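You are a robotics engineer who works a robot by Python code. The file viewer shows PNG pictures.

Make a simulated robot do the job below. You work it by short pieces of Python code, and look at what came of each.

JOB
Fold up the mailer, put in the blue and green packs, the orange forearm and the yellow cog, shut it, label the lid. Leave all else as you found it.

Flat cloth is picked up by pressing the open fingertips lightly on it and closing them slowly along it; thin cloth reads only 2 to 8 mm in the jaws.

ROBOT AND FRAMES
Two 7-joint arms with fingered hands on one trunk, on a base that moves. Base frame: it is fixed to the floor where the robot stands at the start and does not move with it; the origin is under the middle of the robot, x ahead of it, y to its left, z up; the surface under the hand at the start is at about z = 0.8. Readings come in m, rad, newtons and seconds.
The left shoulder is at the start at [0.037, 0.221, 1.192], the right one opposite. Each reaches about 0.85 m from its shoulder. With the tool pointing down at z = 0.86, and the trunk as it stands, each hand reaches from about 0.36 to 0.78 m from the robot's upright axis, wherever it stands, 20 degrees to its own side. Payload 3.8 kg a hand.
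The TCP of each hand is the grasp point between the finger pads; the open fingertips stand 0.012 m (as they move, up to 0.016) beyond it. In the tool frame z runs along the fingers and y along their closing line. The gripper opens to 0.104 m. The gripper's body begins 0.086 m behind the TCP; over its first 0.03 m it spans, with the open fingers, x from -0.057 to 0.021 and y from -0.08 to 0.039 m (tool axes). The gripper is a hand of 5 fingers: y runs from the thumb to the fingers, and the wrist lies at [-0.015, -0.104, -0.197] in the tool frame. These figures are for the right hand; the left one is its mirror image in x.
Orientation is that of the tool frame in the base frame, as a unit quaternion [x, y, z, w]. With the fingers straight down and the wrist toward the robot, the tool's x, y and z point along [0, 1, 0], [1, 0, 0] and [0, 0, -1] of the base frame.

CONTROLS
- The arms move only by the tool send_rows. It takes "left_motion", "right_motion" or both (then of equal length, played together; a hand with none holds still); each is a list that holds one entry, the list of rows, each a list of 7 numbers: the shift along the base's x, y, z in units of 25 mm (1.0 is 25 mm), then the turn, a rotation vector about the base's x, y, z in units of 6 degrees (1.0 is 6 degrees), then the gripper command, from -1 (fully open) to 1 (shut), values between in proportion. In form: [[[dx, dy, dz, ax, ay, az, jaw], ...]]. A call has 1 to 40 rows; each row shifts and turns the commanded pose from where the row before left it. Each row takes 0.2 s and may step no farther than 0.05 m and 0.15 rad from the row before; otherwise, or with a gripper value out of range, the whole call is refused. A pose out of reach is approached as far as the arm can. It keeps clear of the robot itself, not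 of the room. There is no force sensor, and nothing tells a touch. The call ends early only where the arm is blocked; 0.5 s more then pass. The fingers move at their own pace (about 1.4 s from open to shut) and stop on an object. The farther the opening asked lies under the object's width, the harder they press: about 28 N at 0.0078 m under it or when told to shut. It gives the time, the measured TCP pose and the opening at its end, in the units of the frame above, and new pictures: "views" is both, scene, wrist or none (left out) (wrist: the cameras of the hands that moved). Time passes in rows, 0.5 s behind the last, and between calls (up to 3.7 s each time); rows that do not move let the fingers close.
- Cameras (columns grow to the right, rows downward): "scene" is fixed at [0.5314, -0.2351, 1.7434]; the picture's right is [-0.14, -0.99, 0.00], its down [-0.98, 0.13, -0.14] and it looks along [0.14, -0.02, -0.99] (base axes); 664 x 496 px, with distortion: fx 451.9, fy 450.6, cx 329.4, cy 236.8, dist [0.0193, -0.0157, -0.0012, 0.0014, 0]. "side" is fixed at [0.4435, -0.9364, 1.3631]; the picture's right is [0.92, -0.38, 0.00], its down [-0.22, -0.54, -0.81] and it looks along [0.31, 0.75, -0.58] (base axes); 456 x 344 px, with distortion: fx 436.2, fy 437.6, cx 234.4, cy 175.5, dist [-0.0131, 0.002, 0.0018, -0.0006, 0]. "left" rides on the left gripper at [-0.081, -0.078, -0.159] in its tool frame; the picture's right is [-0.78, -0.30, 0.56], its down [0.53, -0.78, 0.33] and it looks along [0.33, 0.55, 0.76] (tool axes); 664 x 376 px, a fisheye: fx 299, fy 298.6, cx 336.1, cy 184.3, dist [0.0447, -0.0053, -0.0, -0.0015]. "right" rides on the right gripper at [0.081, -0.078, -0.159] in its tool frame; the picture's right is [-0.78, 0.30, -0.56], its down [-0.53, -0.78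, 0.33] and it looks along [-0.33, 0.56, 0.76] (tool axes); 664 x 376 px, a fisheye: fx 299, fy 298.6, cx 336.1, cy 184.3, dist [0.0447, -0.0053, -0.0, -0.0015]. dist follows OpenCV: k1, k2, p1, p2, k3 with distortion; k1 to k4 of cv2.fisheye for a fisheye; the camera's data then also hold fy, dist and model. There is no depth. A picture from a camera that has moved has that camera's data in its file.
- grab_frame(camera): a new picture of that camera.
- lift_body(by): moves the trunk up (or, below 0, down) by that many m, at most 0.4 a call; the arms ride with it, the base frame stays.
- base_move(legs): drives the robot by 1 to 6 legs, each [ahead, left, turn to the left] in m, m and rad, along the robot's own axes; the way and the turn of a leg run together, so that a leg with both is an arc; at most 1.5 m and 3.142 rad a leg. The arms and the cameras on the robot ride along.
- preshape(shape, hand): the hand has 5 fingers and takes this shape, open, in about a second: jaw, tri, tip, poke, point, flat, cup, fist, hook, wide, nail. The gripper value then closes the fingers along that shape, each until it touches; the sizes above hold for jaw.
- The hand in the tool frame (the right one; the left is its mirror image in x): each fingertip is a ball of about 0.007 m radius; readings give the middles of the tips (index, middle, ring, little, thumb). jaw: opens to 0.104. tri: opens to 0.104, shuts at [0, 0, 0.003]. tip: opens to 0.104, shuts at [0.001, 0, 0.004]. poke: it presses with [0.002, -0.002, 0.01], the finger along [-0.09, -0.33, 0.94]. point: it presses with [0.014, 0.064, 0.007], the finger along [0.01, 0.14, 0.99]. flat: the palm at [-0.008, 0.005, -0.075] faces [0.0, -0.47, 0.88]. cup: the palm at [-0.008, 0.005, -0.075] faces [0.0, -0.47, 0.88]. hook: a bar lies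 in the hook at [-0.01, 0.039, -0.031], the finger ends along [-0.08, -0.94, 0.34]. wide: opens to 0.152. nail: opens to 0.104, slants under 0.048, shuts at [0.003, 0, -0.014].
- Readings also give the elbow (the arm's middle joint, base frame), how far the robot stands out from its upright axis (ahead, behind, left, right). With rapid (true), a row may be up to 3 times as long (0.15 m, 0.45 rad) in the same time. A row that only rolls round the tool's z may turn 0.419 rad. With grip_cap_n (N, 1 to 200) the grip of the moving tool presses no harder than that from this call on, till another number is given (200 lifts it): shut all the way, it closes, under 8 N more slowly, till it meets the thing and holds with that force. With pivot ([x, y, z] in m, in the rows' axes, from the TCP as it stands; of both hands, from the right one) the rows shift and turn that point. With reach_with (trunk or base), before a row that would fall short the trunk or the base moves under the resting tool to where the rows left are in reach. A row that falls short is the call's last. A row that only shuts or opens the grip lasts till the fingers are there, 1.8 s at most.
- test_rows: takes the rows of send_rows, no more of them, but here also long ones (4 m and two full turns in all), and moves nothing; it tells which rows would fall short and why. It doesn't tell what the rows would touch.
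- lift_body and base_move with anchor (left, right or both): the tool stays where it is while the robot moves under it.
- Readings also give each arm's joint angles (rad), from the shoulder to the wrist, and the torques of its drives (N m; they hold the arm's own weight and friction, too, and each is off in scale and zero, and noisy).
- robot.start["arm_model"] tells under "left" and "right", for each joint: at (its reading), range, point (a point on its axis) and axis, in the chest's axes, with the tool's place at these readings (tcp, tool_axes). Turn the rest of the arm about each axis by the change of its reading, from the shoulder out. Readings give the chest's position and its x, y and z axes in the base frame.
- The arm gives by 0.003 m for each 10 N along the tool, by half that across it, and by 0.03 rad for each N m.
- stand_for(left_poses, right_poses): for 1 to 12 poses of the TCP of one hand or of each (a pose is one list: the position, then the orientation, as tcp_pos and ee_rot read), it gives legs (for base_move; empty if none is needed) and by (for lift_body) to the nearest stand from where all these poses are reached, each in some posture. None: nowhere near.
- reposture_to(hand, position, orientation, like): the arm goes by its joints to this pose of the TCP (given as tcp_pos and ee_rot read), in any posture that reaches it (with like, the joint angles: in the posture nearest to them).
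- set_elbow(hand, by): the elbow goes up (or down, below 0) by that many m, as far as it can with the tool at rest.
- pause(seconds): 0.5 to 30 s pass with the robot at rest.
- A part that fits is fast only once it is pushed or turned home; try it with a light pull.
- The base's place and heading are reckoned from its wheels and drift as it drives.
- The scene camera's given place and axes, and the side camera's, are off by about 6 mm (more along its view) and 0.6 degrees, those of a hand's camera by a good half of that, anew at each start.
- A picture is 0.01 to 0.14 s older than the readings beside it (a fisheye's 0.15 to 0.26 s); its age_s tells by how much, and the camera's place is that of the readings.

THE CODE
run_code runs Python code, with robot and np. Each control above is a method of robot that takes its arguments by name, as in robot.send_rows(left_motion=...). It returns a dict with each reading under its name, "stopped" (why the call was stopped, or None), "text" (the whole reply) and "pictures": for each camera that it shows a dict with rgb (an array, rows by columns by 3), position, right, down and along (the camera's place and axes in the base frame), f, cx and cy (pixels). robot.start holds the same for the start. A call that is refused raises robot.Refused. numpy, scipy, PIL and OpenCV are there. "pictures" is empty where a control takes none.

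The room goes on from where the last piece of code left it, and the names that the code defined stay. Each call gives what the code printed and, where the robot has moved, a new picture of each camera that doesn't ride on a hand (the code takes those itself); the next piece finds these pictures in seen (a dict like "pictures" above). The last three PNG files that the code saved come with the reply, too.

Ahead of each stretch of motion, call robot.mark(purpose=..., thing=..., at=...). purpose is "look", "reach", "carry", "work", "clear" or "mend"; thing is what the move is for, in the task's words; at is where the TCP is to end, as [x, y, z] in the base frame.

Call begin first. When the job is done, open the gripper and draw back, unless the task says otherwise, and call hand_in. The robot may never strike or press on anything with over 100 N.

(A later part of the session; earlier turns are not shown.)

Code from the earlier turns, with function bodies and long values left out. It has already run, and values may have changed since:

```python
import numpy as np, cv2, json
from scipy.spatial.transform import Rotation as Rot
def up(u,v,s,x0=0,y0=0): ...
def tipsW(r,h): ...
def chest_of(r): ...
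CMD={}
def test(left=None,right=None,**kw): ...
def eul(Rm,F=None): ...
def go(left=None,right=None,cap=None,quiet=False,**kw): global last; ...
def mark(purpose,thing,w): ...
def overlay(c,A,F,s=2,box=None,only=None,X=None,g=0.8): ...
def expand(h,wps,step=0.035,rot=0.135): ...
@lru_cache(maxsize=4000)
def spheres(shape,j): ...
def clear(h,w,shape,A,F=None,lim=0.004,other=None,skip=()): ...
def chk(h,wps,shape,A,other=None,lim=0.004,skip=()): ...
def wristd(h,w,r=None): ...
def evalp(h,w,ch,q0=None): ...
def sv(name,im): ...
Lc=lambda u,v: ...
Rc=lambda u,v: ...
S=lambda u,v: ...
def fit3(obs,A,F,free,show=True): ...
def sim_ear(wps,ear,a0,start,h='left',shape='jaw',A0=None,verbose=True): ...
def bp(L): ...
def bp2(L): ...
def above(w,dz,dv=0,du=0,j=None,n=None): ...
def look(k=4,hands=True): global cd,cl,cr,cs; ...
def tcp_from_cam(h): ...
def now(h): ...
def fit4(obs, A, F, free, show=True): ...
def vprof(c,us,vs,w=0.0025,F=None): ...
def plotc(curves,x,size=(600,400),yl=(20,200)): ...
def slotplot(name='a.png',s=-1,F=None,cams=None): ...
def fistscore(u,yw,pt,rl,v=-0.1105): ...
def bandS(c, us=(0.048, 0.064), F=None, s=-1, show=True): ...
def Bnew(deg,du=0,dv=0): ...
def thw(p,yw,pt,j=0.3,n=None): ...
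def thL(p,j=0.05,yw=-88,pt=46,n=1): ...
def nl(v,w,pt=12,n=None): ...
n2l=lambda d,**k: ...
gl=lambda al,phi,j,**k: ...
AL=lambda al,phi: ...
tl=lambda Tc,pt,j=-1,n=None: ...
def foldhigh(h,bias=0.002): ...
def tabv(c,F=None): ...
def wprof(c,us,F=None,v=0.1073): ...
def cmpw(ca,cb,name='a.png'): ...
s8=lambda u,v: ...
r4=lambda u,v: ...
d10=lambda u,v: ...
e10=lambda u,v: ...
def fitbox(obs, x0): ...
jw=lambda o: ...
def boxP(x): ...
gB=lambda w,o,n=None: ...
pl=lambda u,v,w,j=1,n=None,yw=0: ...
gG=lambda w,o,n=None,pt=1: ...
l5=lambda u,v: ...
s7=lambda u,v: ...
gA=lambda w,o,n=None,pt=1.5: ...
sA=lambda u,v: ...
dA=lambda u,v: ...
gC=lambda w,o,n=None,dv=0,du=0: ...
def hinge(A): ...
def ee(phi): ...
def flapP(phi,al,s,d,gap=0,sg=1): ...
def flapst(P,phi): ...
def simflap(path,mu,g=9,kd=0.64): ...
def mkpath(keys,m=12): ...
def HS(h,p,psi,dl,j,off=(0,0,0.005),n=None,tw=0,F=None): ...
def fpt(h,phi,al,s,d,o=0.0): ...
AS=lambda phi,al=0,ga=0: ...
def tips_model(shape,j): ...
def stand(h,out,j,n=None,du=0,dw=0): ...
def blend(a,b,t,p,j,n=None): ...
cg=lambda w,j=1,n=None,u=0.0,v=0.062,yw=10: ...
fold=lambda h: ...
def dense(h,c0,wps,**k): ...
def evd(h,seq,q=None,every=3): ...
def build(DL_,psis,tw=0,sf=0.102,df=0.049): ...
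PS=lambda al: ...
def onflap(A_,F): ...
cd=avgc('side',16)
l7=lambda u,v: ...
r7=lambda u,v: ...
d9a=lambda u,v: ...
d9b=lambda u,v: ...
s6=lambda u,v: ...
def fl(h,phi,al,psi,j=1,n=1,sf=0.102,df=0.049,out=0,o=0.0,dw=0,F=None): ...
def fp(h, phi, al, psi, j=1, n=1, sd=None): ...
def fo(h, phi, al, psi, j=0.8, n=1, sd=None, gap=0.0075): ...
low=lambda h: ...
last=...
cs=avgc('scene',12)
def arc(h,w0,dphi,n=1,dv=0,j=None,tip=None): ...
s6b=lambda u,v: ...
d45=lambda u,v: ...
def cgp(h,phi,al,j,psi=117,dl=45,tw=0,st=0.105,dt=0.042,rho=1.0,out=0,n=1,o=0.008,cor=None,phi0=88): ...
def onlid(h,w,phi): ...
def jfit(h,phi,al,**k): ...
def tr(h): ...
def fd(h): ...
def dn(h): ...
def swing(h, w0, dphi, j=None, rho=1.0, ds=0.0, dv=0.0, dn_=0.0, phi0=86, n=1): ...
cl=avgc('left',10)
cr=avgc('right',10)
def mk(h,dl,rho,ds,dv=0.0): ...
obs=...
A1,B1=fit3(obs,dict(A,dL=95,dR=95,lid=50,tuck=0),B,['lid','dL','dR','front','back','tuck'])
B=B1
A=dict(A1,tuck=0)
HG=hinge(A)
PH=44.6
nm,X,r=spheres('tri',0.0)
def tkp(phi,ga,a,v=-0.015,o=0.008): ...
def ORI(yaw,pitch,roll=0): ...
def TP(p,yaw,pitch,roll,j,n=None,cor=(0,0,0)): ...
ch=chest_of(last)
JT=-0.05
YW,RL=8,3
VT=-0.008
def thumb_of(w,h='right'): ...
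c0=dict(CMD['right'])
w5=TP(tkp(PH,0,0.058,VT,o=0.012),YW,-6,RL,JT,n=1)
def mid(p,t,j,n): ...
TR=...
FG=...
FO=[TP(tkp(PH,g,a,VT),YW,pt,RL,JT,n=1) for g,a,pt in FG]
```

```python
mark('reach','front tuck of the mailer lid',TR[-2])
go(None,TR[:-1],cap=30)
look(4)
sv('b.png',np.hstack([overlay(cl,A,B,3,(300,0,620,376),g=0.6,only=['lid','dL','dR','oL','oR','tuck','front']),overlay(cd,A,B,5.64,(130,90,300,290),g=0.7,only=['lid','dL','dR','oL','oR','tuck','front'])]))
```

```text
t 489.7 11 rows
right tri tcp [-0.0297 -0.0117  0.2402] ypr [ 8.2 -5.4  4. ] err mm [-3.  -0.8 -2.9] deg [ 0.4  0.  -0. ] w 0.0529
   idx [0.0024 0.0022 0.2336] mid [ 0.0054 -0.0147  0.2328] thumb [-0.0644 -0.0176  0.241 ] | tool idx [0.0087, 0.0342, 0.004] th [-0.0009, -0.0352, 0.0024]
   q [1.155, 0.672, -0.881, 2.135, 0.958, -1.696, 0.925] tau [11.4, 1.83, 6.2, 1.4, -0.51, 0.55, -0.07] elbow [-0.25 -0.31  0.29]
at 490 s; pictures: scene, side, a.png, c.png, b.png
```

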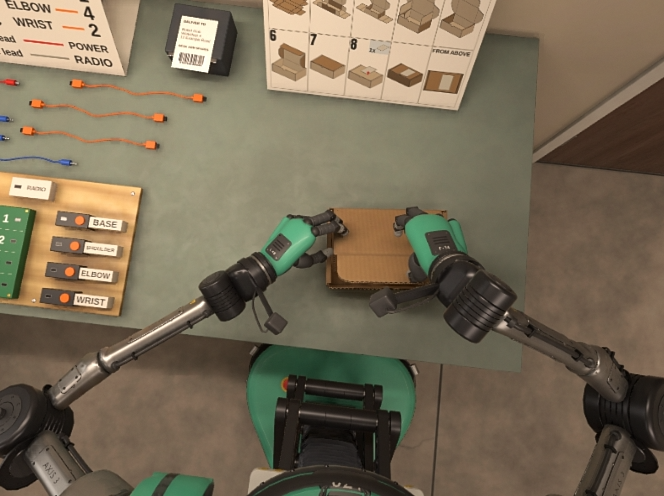

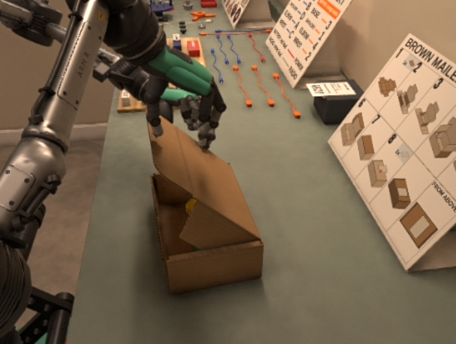

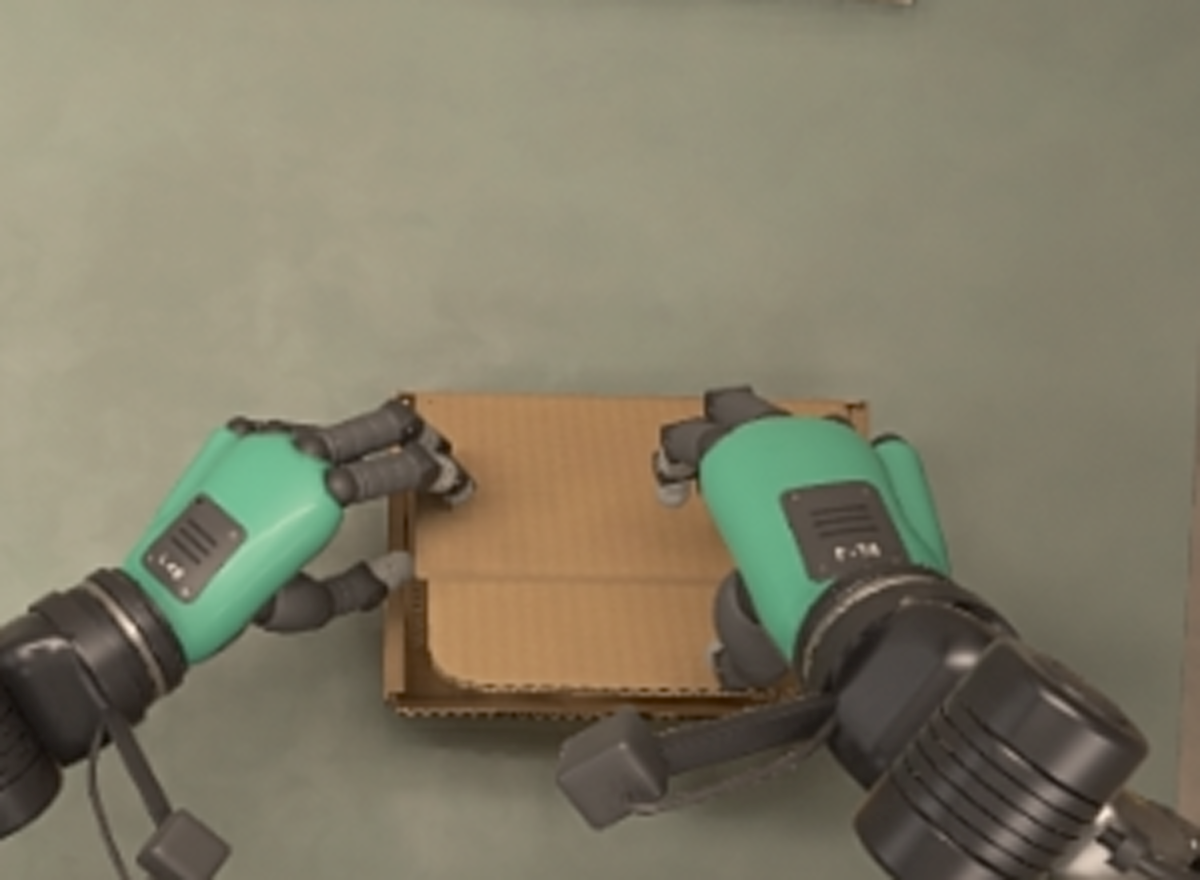

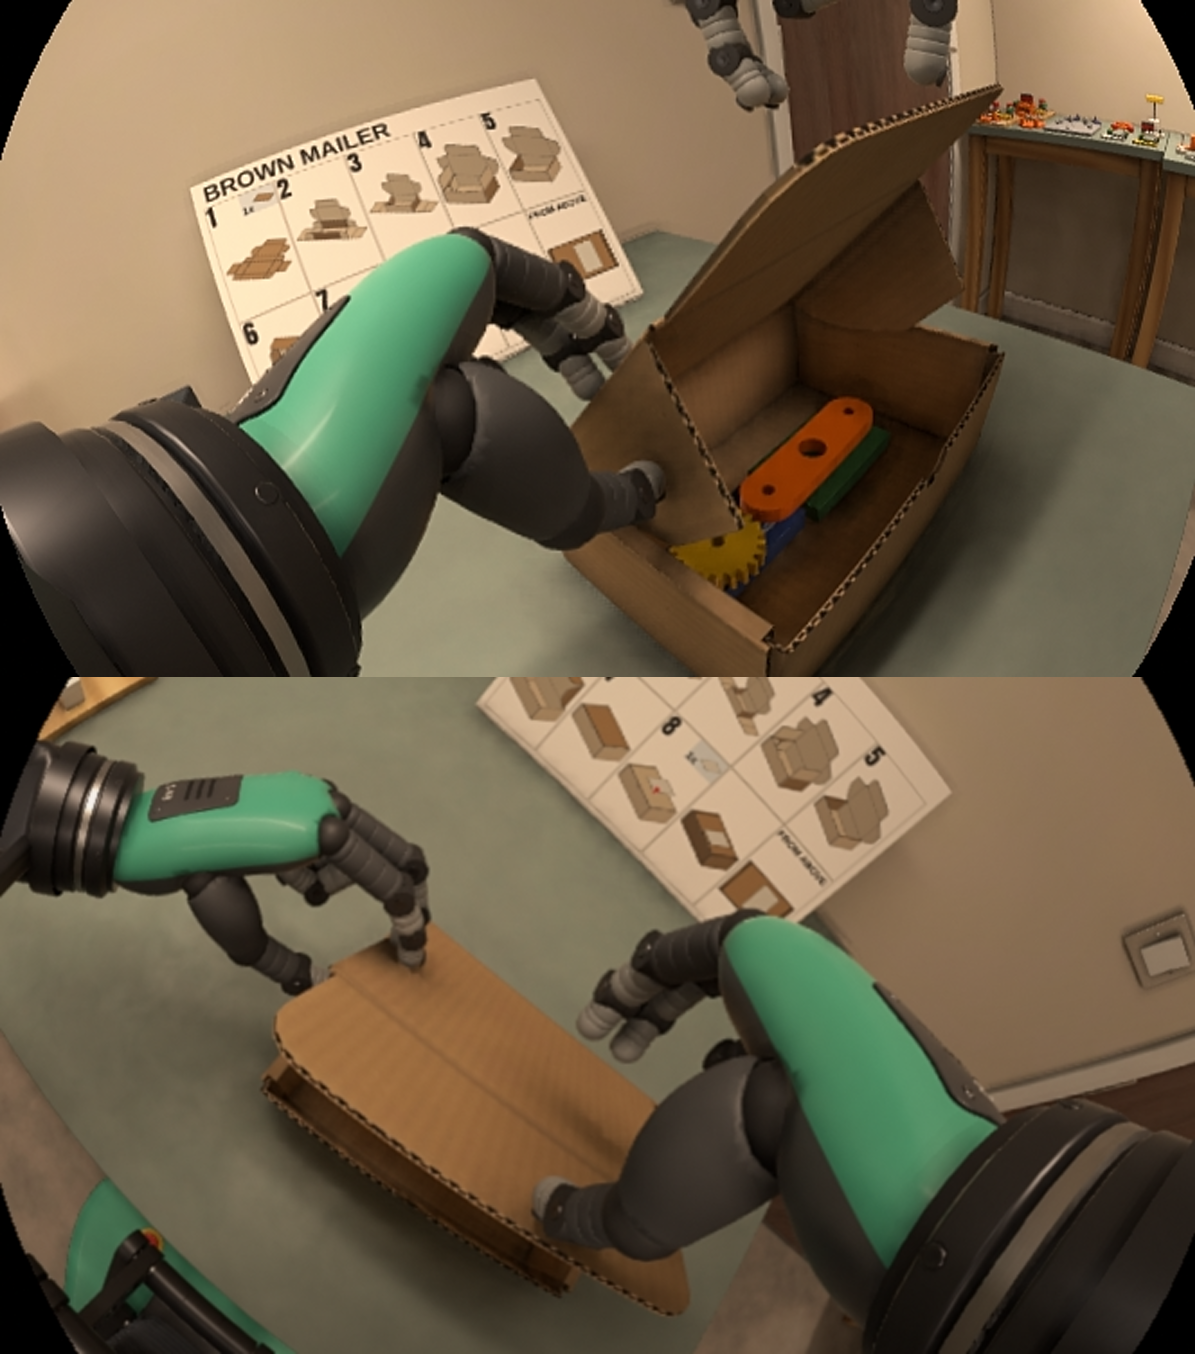

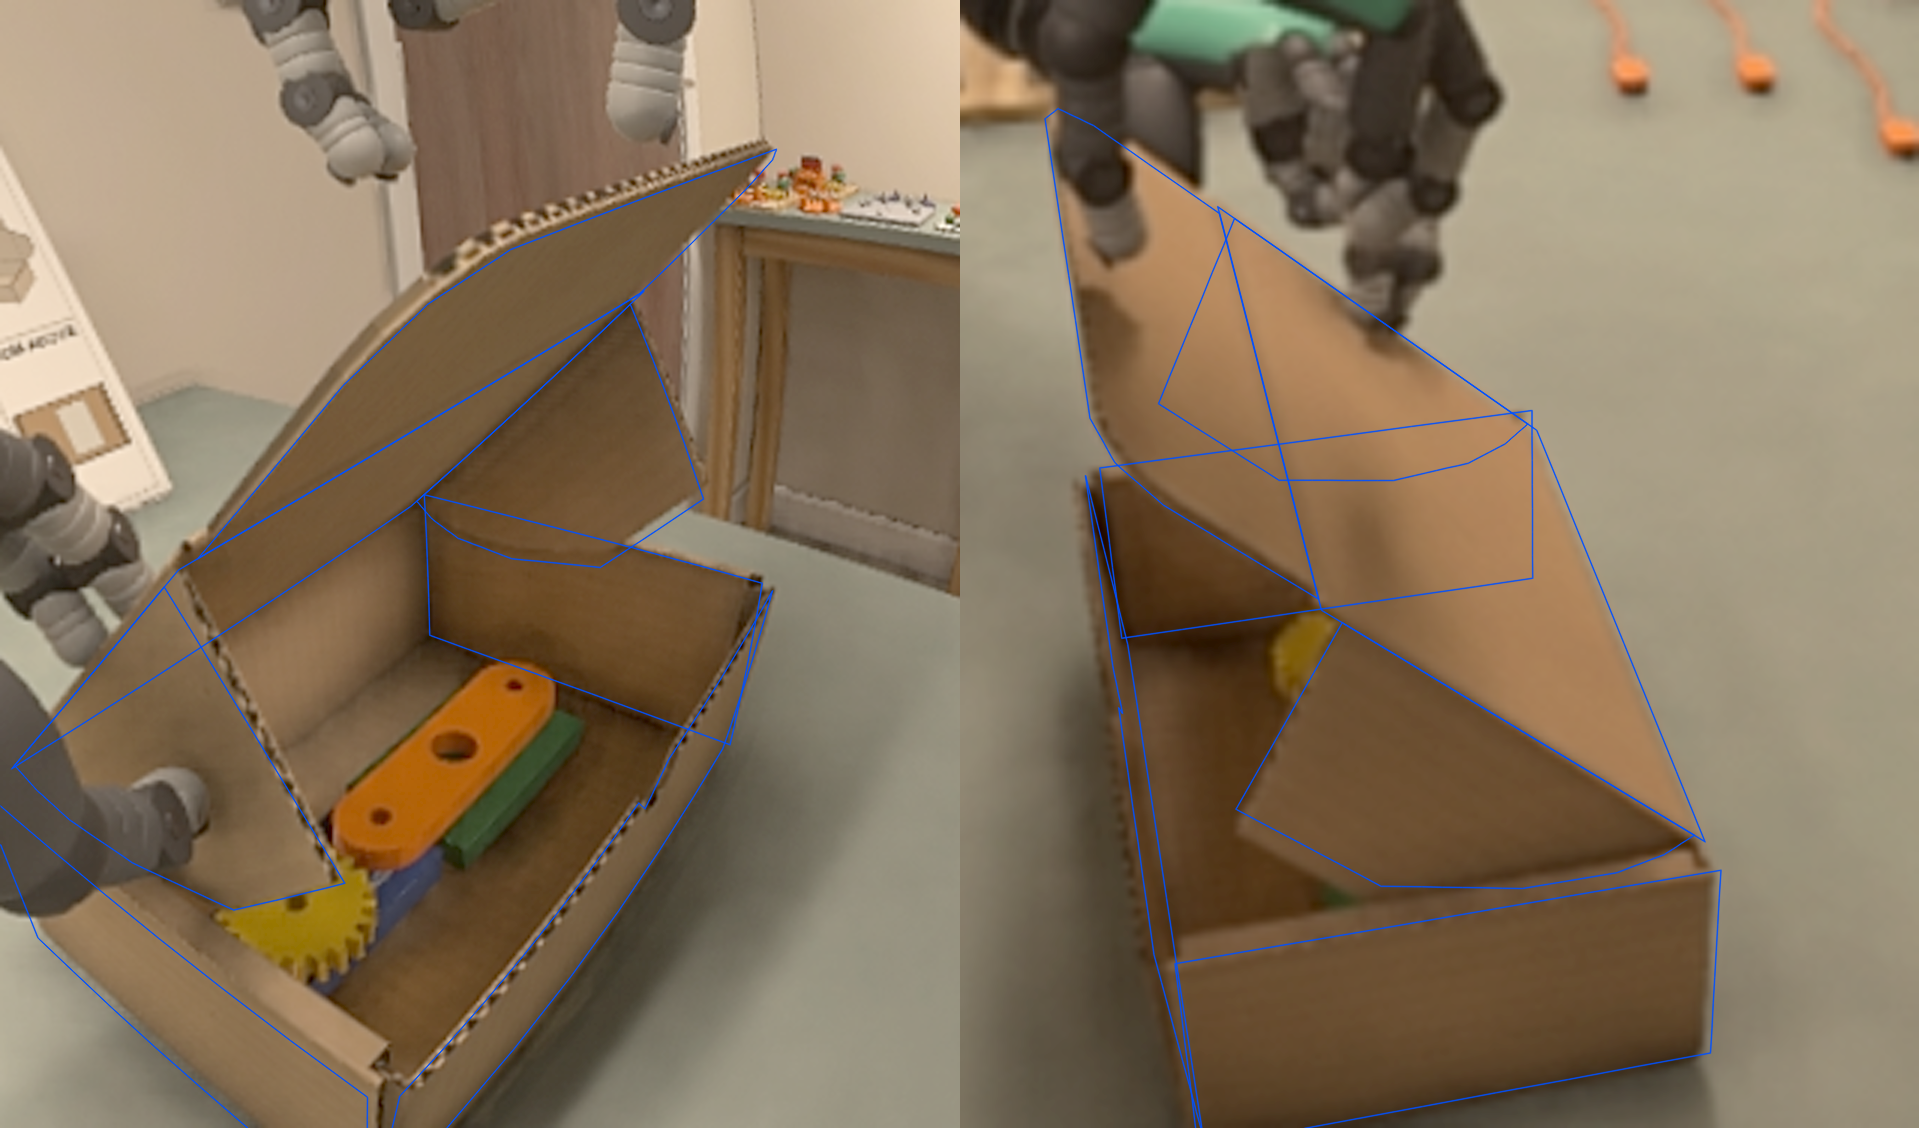

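```python
Dd=lambda u,v:up(u-960,v,5.64,130,90)
obs=[(cs,'lid',(0.293,0.1045),S(414,577)),
(cl,'dL',(0.2645,0.17),Lc(741,527)),(cl,'lid',(0.293,0.1045),Lc(656,322)),(cl,'dR',(0.2645,-0.17),Lc(963,288)),(cl,'oR',(-0.0755,-0.191),Lc(997,346)),(cl,'front',(-0.149,0.1125),Lc(778,647)),(cl,'front',(-0.149,-0.1125),Lc(1004,354)),
(cr,'lid',(0.293,0.1045),Rc(329,967)),(cr,'front',(-0.149,0.1125),Rc(263,1088)),(cr,'front',(-0.149,-0.1125),Rc(561,1296)),
(cs,'oL',(-0.0755,0.191),S(386,698)),(cs,'oL',(0.0755,0.191),S(394,394)),(cs,'oR',(0.0755,-0.191),S(867,403)),(cs,'front',(-0.149,0.1125),S(394,711)),(cs,'lid',(0.148,-0.1045),S(844,400)),(cs,'lid',(0.148,0.1045),S(417,393)),
(cd,'oR',(0.0755,-0.191),Dd(1715,872)),(cd,'oR',(0.0755,-0.1165),Dd(1703,1056)),(cd,'oR',(-0.0755,-0.191),Dd(1170,964)),(cd,'dR',(0.2645,-0.17),Dd(1237,831)),(cd,'lid',(0.293,-0.1045),Dd(1322,606))]
A1,B1=fit3(obs,dict(A),B,['lid','dL','dR','front','back'])
print(B.b(np.r_[B1.cen,0.799]), 'phi',180-A1['back']-A1['lid'],hinge(A1))
sv('a.png',overlay(cr,A1,B1,4,(130,110,400,376),only=['lid','front','oL','oR','tuck']))
sv('b.png',overlay(cs,A1,B1,5,(300,190,480,310),only=['lid','front','oL','oR','tuck','sL','sR']))
for h in ('left','right'):
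    T=B1.b(tipsW(last,h)); e1,e2=ee(180-A1['back']-A1['lid']); q=T[:,[0,2]]-hinge(A1); print(h,np.c_[q@e1,T[:,1],q@e2][[0,1,4]].round(4).tolist())
```

```text
cen [ 0.6178 -0.361 ] yaw -8.79 {'lid': 43.5, 'dL': 91.3, 'dR': 89.4, 'front': 86.6, 'back': 90.1} res [ 1.3 -0.9  2.1  2.1 -3.3  3.4  3.1 -0.3  1.7  1.2  3.2  2.9 -0.8 -1.4  3.2 -1.5  2.1 -1.5  2.5 -1.6  0.7 -0.1  0.2 -1.2  0.8 -1.1  0.8 -2.   0.4  0.5  0.6
  0.2  0.4  0.5  0.7  0.3  0.   1.2 -0.6 -1.9  0.6 -0.3]
[-0.0019 -0.002   0.    ] phi 46.42082656522724 [0.0736 0.0755]
left [[0.089, 0.0867, -0.0094], [0.077, 0.0993, -0.0092], [0.0907, 0.1111, 0.0344]]
right [[0.1623, 0.0042, -0.0588], [0.1596, -0.0127, -0.0604], [0.2138, -0.0154, -0.0154]]
at 490 s; pictures: a.png, b.png
```

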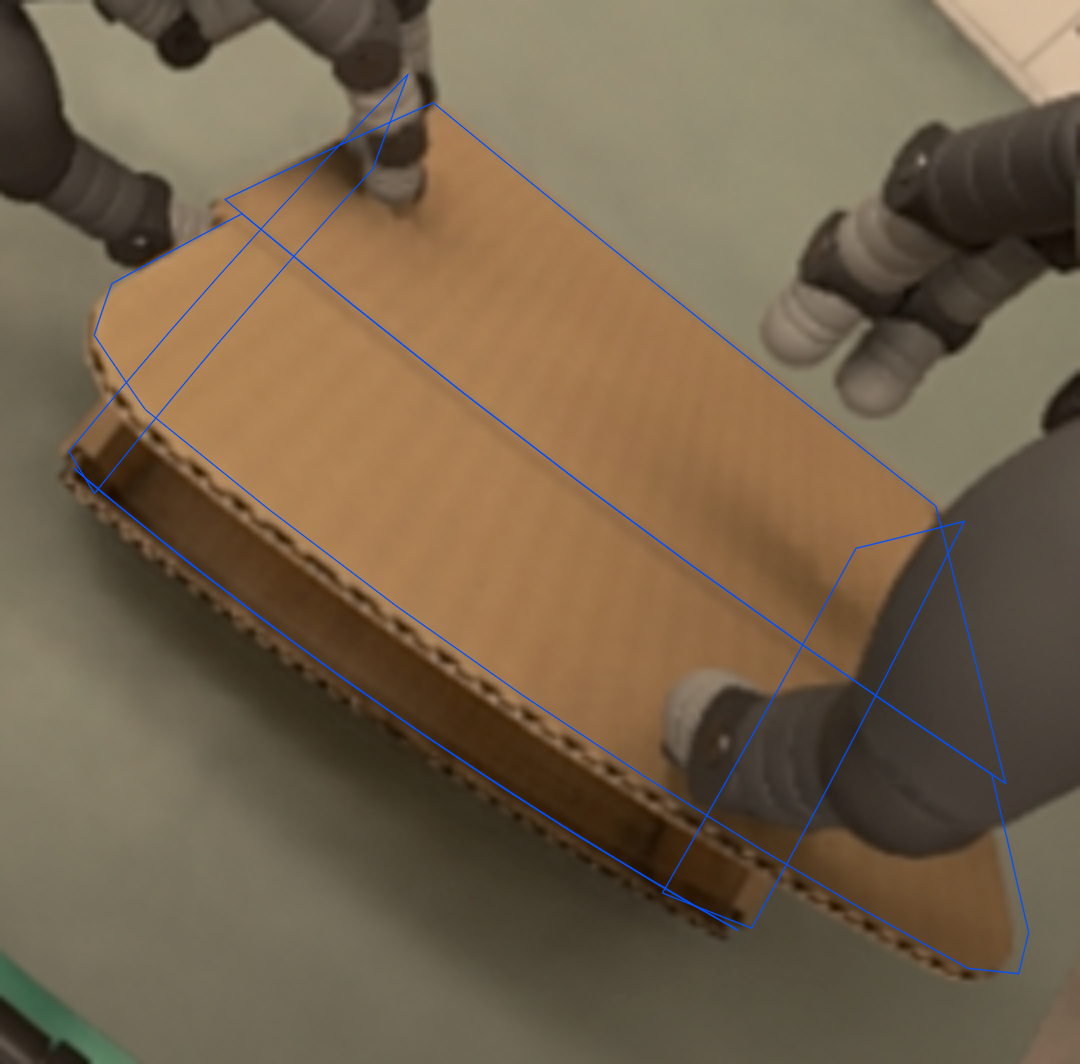

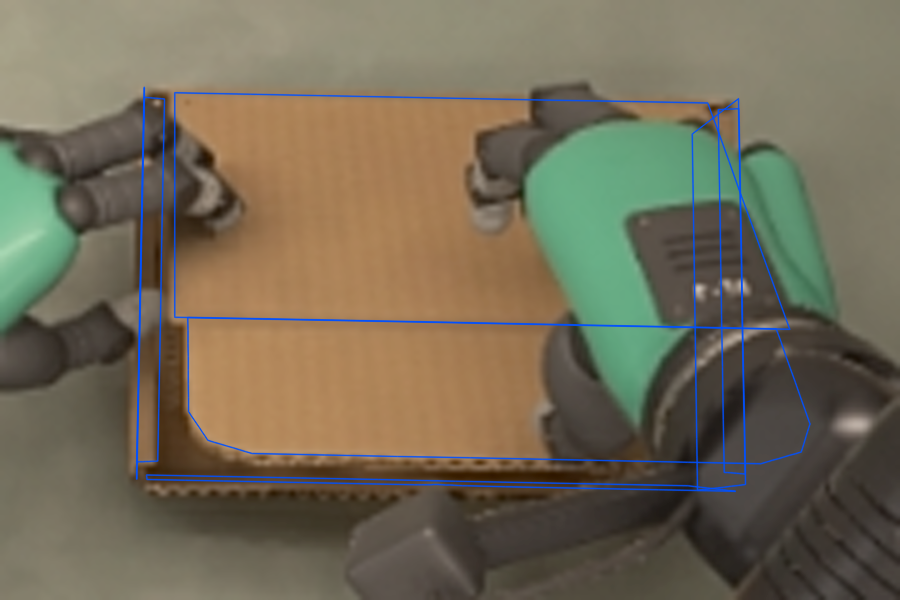

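```python
B=B1; A=dict(A1,tuck=0); HG=hinge(A); PH=46.0; CT=np.array([0.0015,0,0.0015])
FO=[TP(tkp(PH,g,a,VT),YW,pt,RL,JT,n=1,cor=CT) for g,a,pt in FG]
mark('work','front tuck of the mailer lid',FO[3])
go(None,FO[:4],cap=30)
look(4)
def ov2(Ax):
    o=['lid','dL','dR','oL','oR','tuck','front']
    sv('b.png',np.hstack([overlay(cl,Ax,B,3,(300,0,620,376),g=0.6,only=o),overlay(cd,Ax,B,5.64,(130,90,300,290),g=0.7,only=o)]))
ov2(AS(PH,90,38))
```

```text
t 490.9 4 rows
right tri tcp [-0.0404 -0.0029  0.2   ] ypr [8.  1.8 3.3] err mm [-0.4  0.4 -1.1] deg [ 0.3  0.2 -0.1] w 0.0552
   idx [-0.0076  0.0107  0.1976] mid [-0.0047 -0.0063  0.197 ] thumb [-0.0746 -0.0076  0.1944] | tool idx [0.0087, 0.0342, 0.004] th [-0.0002, -0.0347, 0.0045]
   q [1.047, 0.763, -0.972, 2.29, 0.749, -1.564, 1.018] tau [9.69, 1.85, 5.22, 1.23, -0.43, 0.32, -0.11] elbow [-0.27 -0.33  0.28]
at 491 s; pictures: scene, side, a.png, c.png, b.png
```

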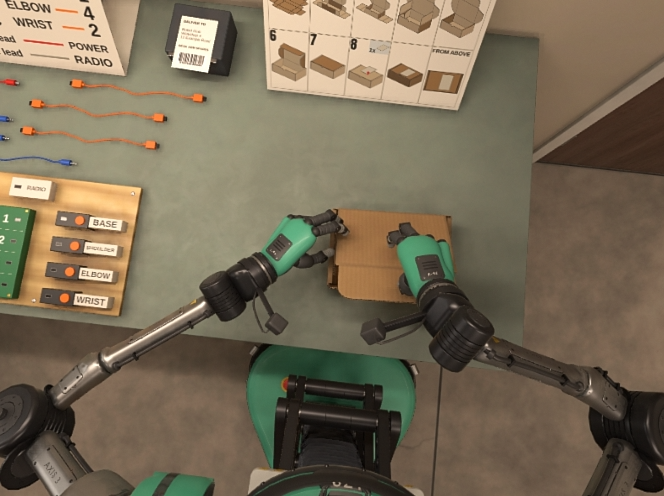

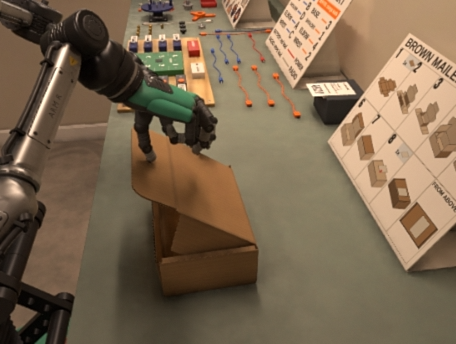

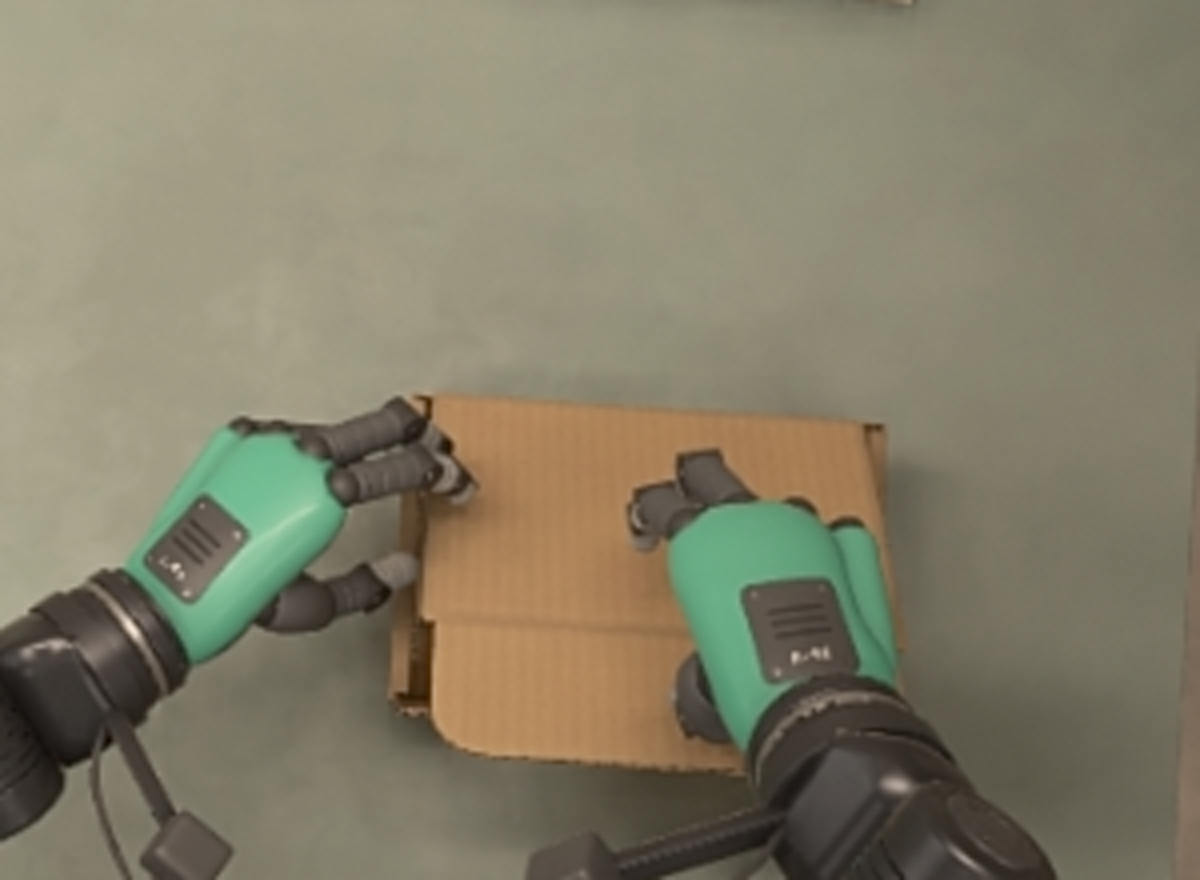

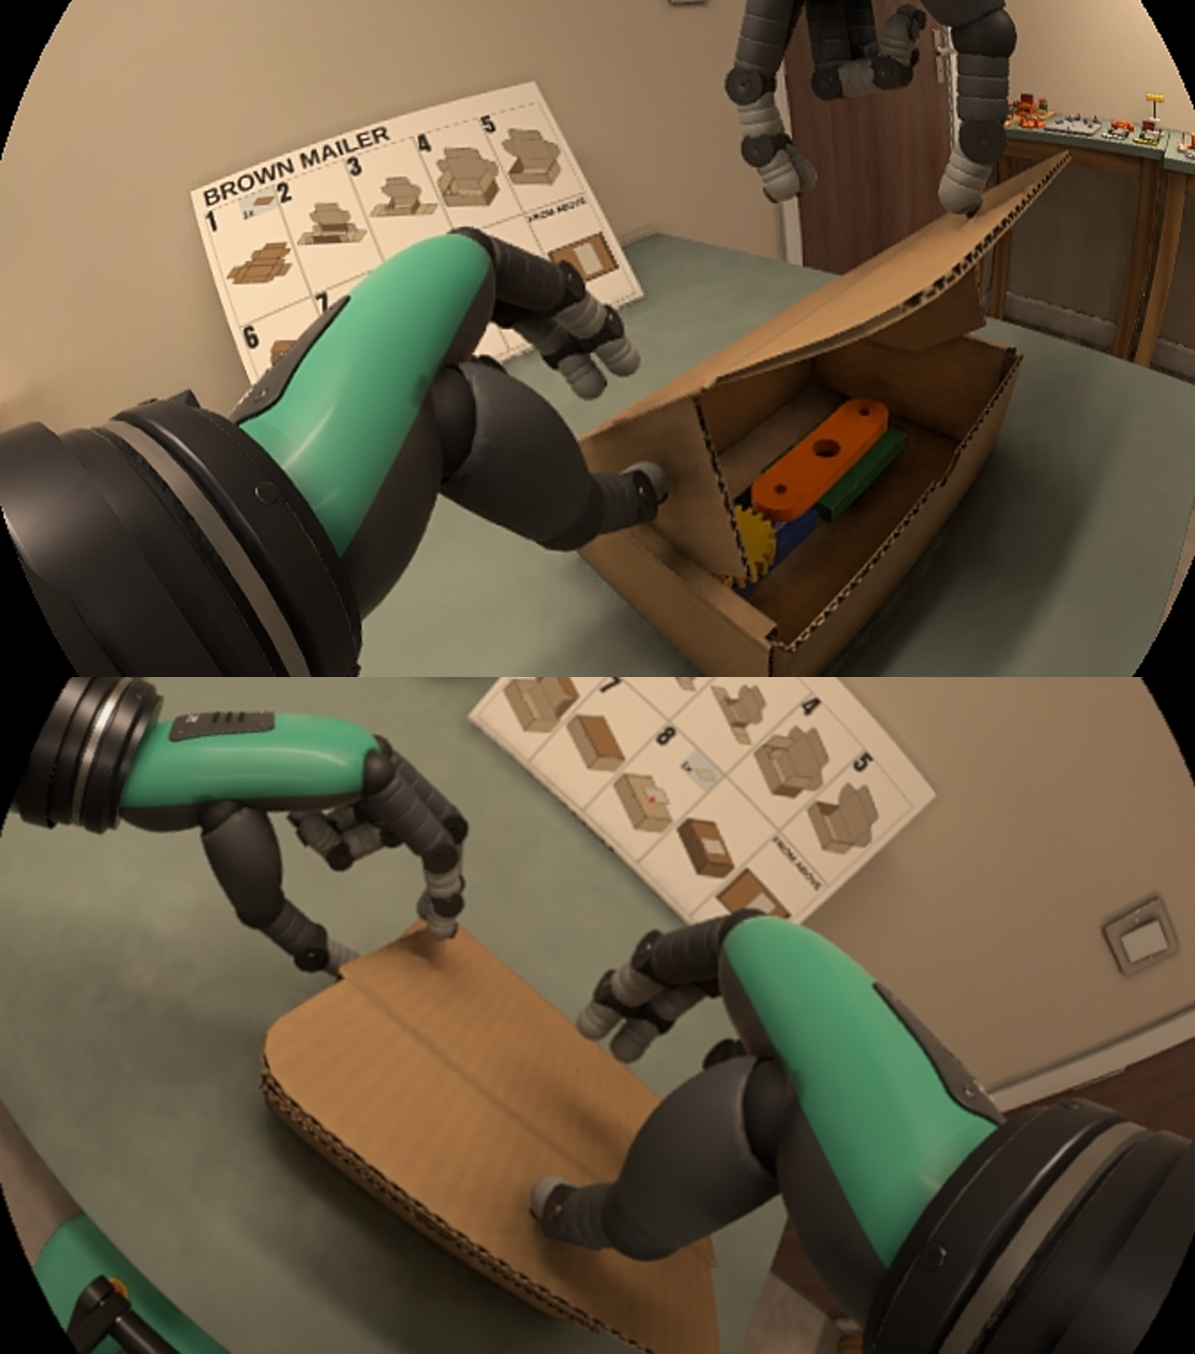

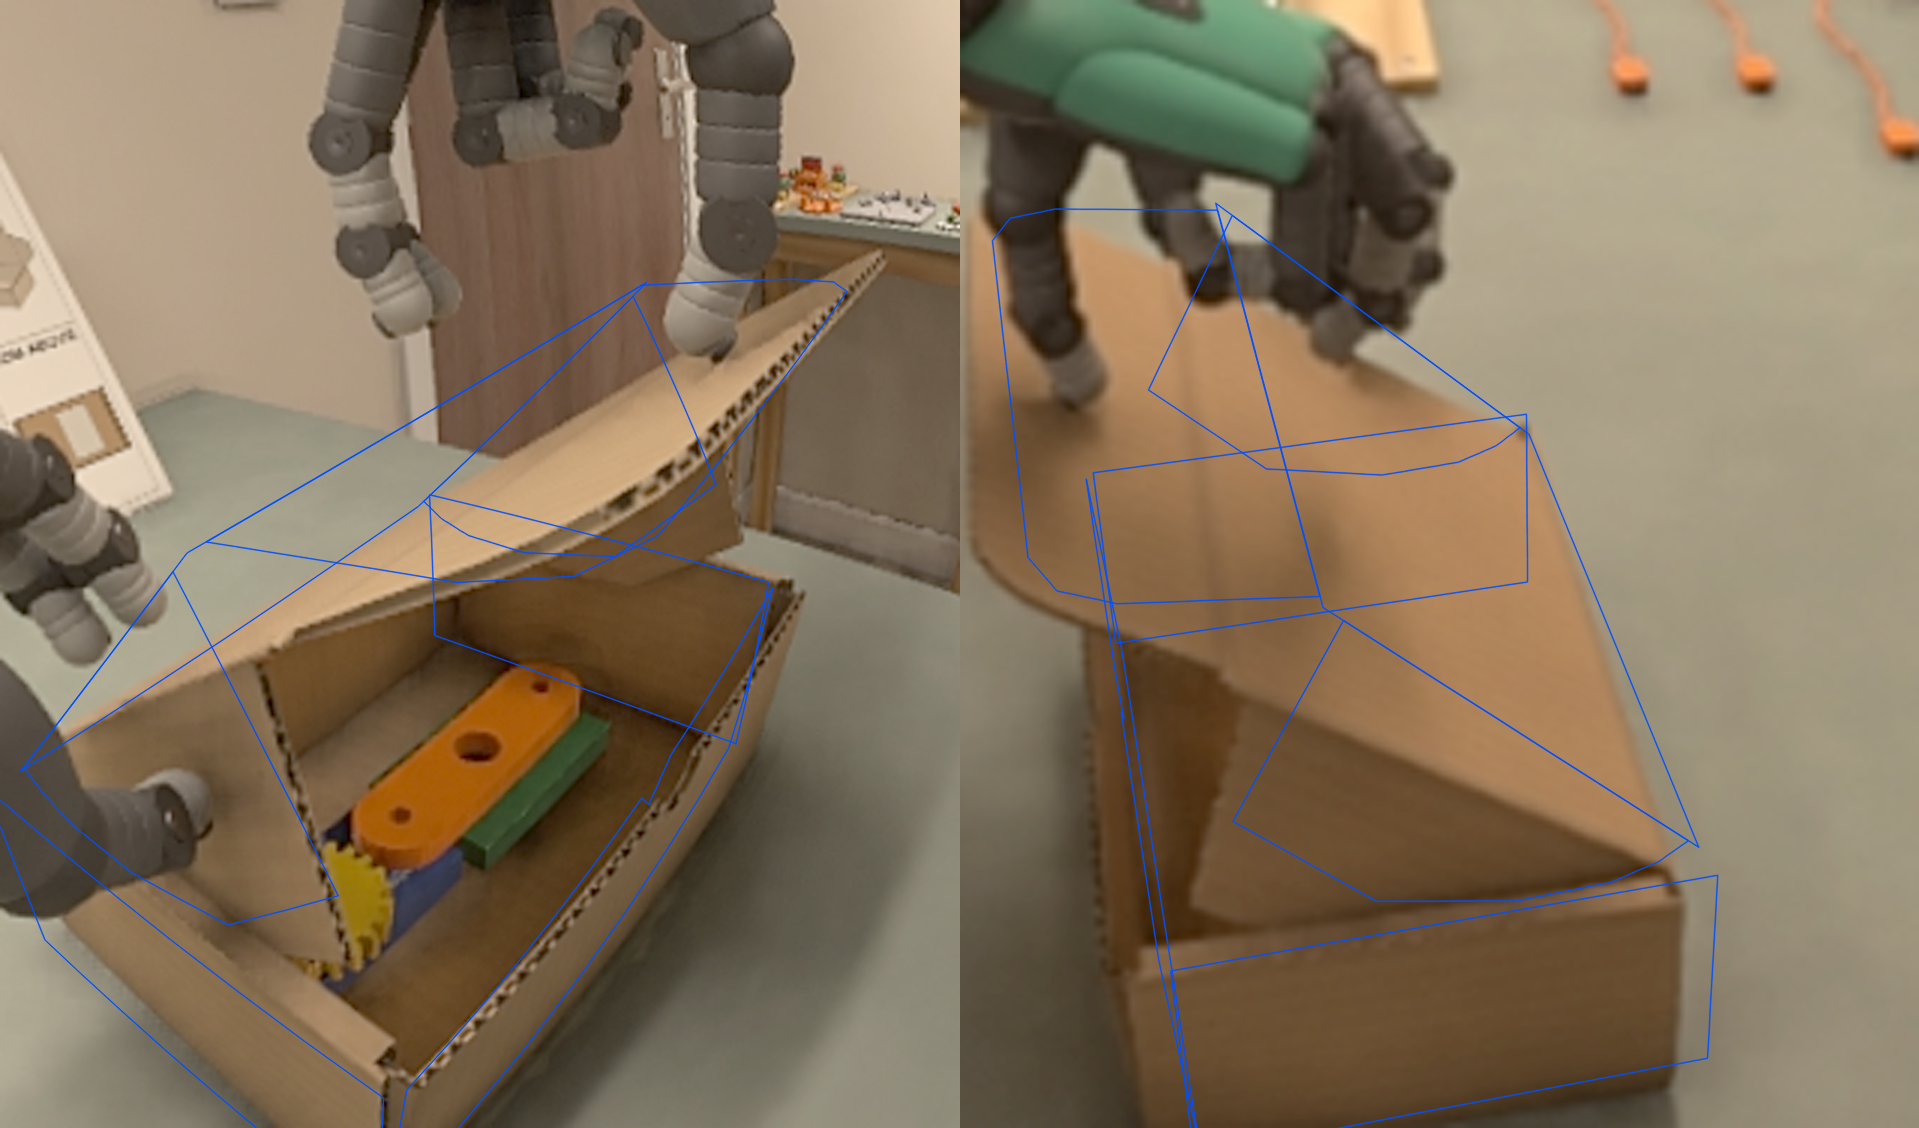

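```python
Lb=lambda u,v:up(u,v,3,300,0)
obs=[(cs,'lid',(0.293,0.1045),S(422,619)),(cs,'lid',(0.293,-0.1045),S(905,649)),
(cl,'dL',(0.2645,0.17),Lb(349,965)),(cl,'lid',(0.293,0.1045),Lb(276,650)),(cl,'dR',(0.2645,-0.17),Lb(742,542)),(cl,'oR',(-0.0755,-0.191),Lb(793,581)),(cl,'front',(-0.149,0.1125),Lb(397,1079)),(cl,'front',(-0.149,-0.1125),Lb(805,594)),(cl,'tuck',(0.361,-0.086),Lb(884,256)),
(cr,'lid',(0.293,0.1045),Rc(338,971)),(cr,'lid',(0.293,-0.1045),Rc(716,1268)),
(cs,'oL',(-0.0755,0.191),S(390,698)),(cs,'oL',(0.0755,0.191),S(409,395)),(cs,'oR',(0.0755,-0.191),S(886,426)),(cs,'front',(-0.149,0.1125),S(398,711)),(cs,'lid',(0.148,-0.1045),S(862,423)),(cs,'lid',(0.148,0.1045),S(432,396)),
(cd,'oR',(0.0755,-0.191),Dd(1684,892)),(cd,'oR',(0.0755,-0.1165),Dd(1672,1084)),(cd,'oR',(-0.0755,-0.191),Dd(1128,979)),(cd,'dR',(0.2645,-0.17),Dd(1190,906)),(cd,'lid',(0.293,-0.1045),Dd(1222,682))]
A1,B1=fit3(obs,dict(A,lid=55,tuck=3),B,['lid','dL','dR','front','back','tuck'])
print(B.b(np.r_[B1.cen,0.799]), 'phi',180-A1['back']-A1['lid'],hinge(A1))
o=['lid','dL','dR','oL','oR','tuck','front']
sv('b.png',np.hstack([overlay(cl,A1,B1,3,(300,0,620,376),g=0.6,only=o),overlay(cd,A1,B1,5.64,(120,90,290,290),g=0.7,only=o)]))
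for h in ('left','right'):
    T=B1.b(tipsW(last,h)); e1,e2=ee(180-A1['back']-A1['lid']); q=T[:,[0,2]]-hinge(A1); print(h,np.c_[q@e1,T[:,1],q@e2][[0,1,4]].round(4).tolist())
```

```text
cen [ 0.6116 -0.3647] yaw -11.56 {'lid': 54.4, 'dL': 88.0, 'dR': 87.7, 'front': 87.8, 'back': 88.7, 'tuck': 3.5} res [ 0.6 -1.9  0.3 -1.2  0.9  1.1 -1.6  2.   2.3  0.   1.5  2.5  2.3  1.  -2.5 -0.4  1.3 -0.7  0.2 -0.   0.4 -0.2  0.3 -0.2  0.8 -1.3  0.4 -1.1  0.3 -2.7  0.2
 -0.7  1.1 -1.   0.4  1.9  1.   0.3  0.   0.2 -0.  -1.4  1.8 -0. ]
[-0.0056 -0.0046  0.    ] phi 36.8979432660855 [0.0753 0.0755]
left [[0.0871, 0.091, -0.0223], [0.0746, 0.1033, -0.0218], [0.0983, 0.1145, 0.0203]]
right [[0.1357, 0.0152, -0.0507], [0.1324, -0.0016, -0.0526], [0.1866, -0.0063, -0.0085]]
at 491 s; pictures: b.png
```

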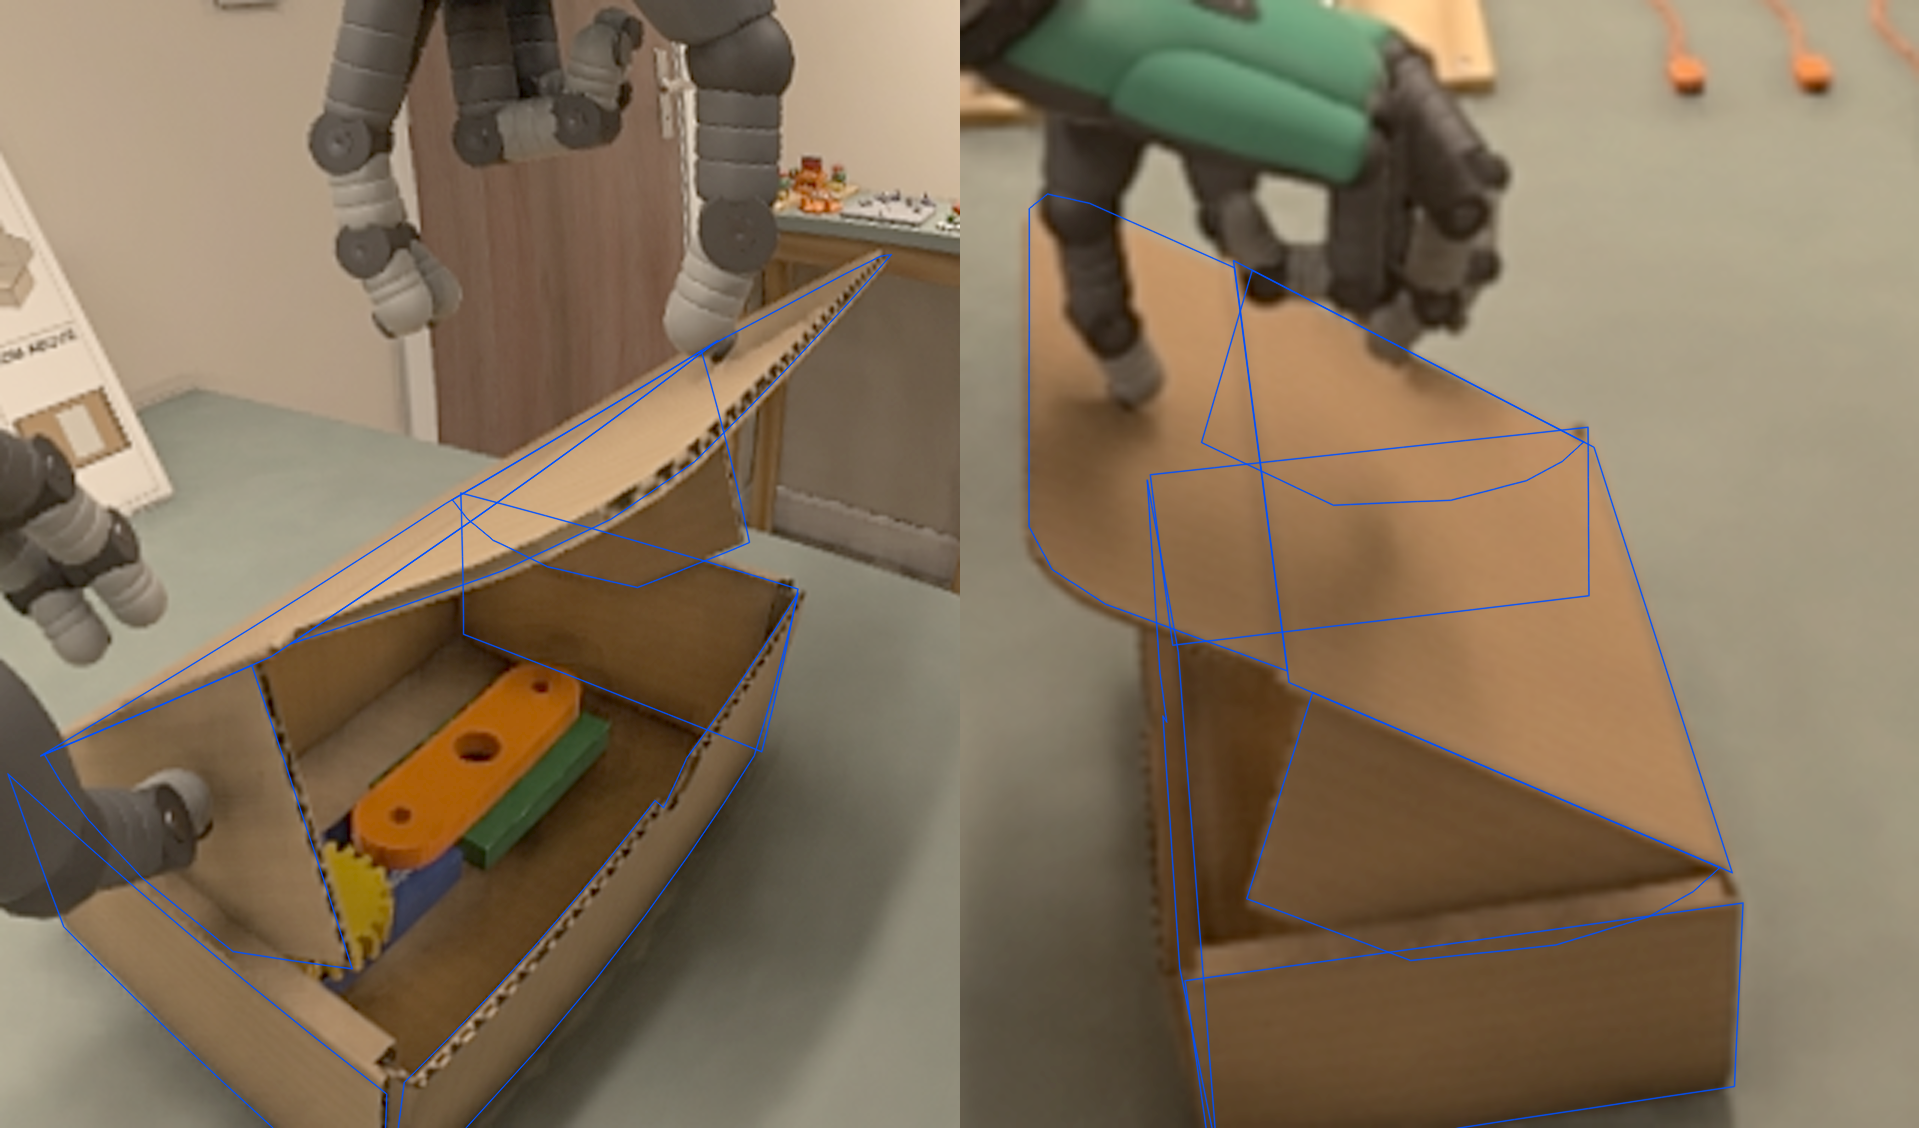

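```python
B=B1; A=A1; HG=hinge(A); PH=36.9
def LP(p,yaw,pitch,roll,j,n=None,k=4,cor=(0,0,0)):
    Rm=ORI(yaw,pitch,roll); th=tips_model('tri',j)[k]*[-1,1,1]
    return dict(p=B.w(np.array(p)+cor)-Rm@th,R=Rm,j=j,n=n,off=th)
def tipsP(h,w): return B.b((tips_model('tri',w['j'])*[1 if h=='right' else -1,1,1])@w['R'].T+w['p'])
ch=chest_of(last)
RW=[TP(tkp(39,g,a,0.0),YW,pt,RL,JT) for g,a,pt in ((3,0.07,0),(45,0.07,5),(99,0.045,15))]
for yaw,pt,rl in ((-97,0,0),(-97,10,0),(-97,20,0),(-97,20,10),(-97,10,10),(-97,10,-10),(-97,20,-10),(-97,30,-10)):
    w=LP((0.0845,0.045,0.048),yaw,pt,rl,0.0); e=evalp('left',w,ch)
    print(yaw,pt,rl,f'e{e[0]*1000:.0f} m{e[1]:.2f} j{e[2]} wd{wristd("left",w):.2f}',np.round(e[3],2),tipsP('left',w)[[0,1,4]].round(3).tolist(),clear('left',w,'tri',AS(37,88,3),lim=0.003),[[c for c in clear('left',w,'tri',AS(37,88,3),other=(r_,'tri')) if 'OTH' in c] for r_ in RW])
print(tipsP('left',CMD['left']).round(4)); print(Rot.from_matrix(ORI(-97,20,0)@CMD['left']['R'].T).magnitude()*57.3)
```

```text
-97 0 0 e0 m0.60 j1 wd0.57 [ 1.18  0.2  -1.16  0.99  1.56 -1.2  -1.05] [[0.068, -0.02, 0.046], [0.085, -0.022, 0.046], [0.085, 0.045, 0.048]] ['back:thP -2', 'lid:idxP -9'] [[], [], []]
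-97 10 0 e0 m0.52 j2 wd0.57 [ 1.62  0.25 -2.05  1.01 -0.4   0.81  1.66] [[0.068, -0.02, 0.058], [0.085, -0.022, 0.058], [0.085, 0.045, 0.048]] ['back:thP -2', 'lid:idxM -7'] [[], [], []]
-97 20 0 e0 m0.61 j2 wd0.57 [ 1.53  0.32 -1.95  0.99 -0.28  0.86  1.48] [[0.068, -0.017, 0.069], [0.085, -0.019, 0.069], [0.085, 0.045, 0.048]] ['back:idxT -1', 'lid:idxM -9'] [[], [], []]
-97 20 10 e0 m0.50 j2 wd0.54 [ 1.61  0.41 -2.06  1.23 -0.14  0.59  1.3 ] [[0.069, -0.017, 0.068], [0.085, -0.018, 0.07], [0.085, 0.045, 0.048]] ['back:thP -6', 'lid:idxM -7'] [[], [], []]
-97 10 10 e0 m0.35 j2 wd0.54 [ 1.74  0.3  -2.21  1.25 -0.23  0.53  1.49] [[0.068, -0.02, 0.056], [0.085, -0.021, 0.059], [0.085, 0.045, 0.048]] ['back:thP -7', 'lid:idxM -10'] [[], [], []]
-97 10 -10 e0 m0.51 j1 wd0.61 [ 1.5   0.11 -1.92  0.66 -0.47  1.13  1.72] [[0.068, -0.019, 0.059], [0.084, -0.022, 0.056], [0.085, 0.045, 0.048]] ['back:idxM -3', 'lid:idxM -8'] [[], [], []]
-97 20 -10 e0 m0.55 j1 wd0.61 [ 1.44  0.15 -1.85  0.62 -0.36  1.18  1.57] [[0.068, -0.016, 0.07], [0.084, -0.019, 0.068], [0.085, 0.045, 0.048]] ['back:idxT -2', 'lid:idxM -6'] [[], [], []]
-97 30 -10 e0 m0.48 j3 wd0.61 [ 1.35  0.15 -1.72  0.52 -0.31  1.28  1.45] [[0.069, -0.012, 0.081], [0.085, -0.015, 0.078], [0.085, 0.045, 0.048]] ['back:idxT 0', 'lid:idxT -8'] [[], [], []]
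[[ 0.0207  0.0923  0.1448]
 [ 0.03    0.1038  0.137 ]
 [ 0.0013  0.1649  0.1595]
 [ 0.007   0.178   0.1579]
 [-0.0145  0.1154  0.1186]]
67.8875695782276
at 491 s; pictures: none, as the robot has not moved
```

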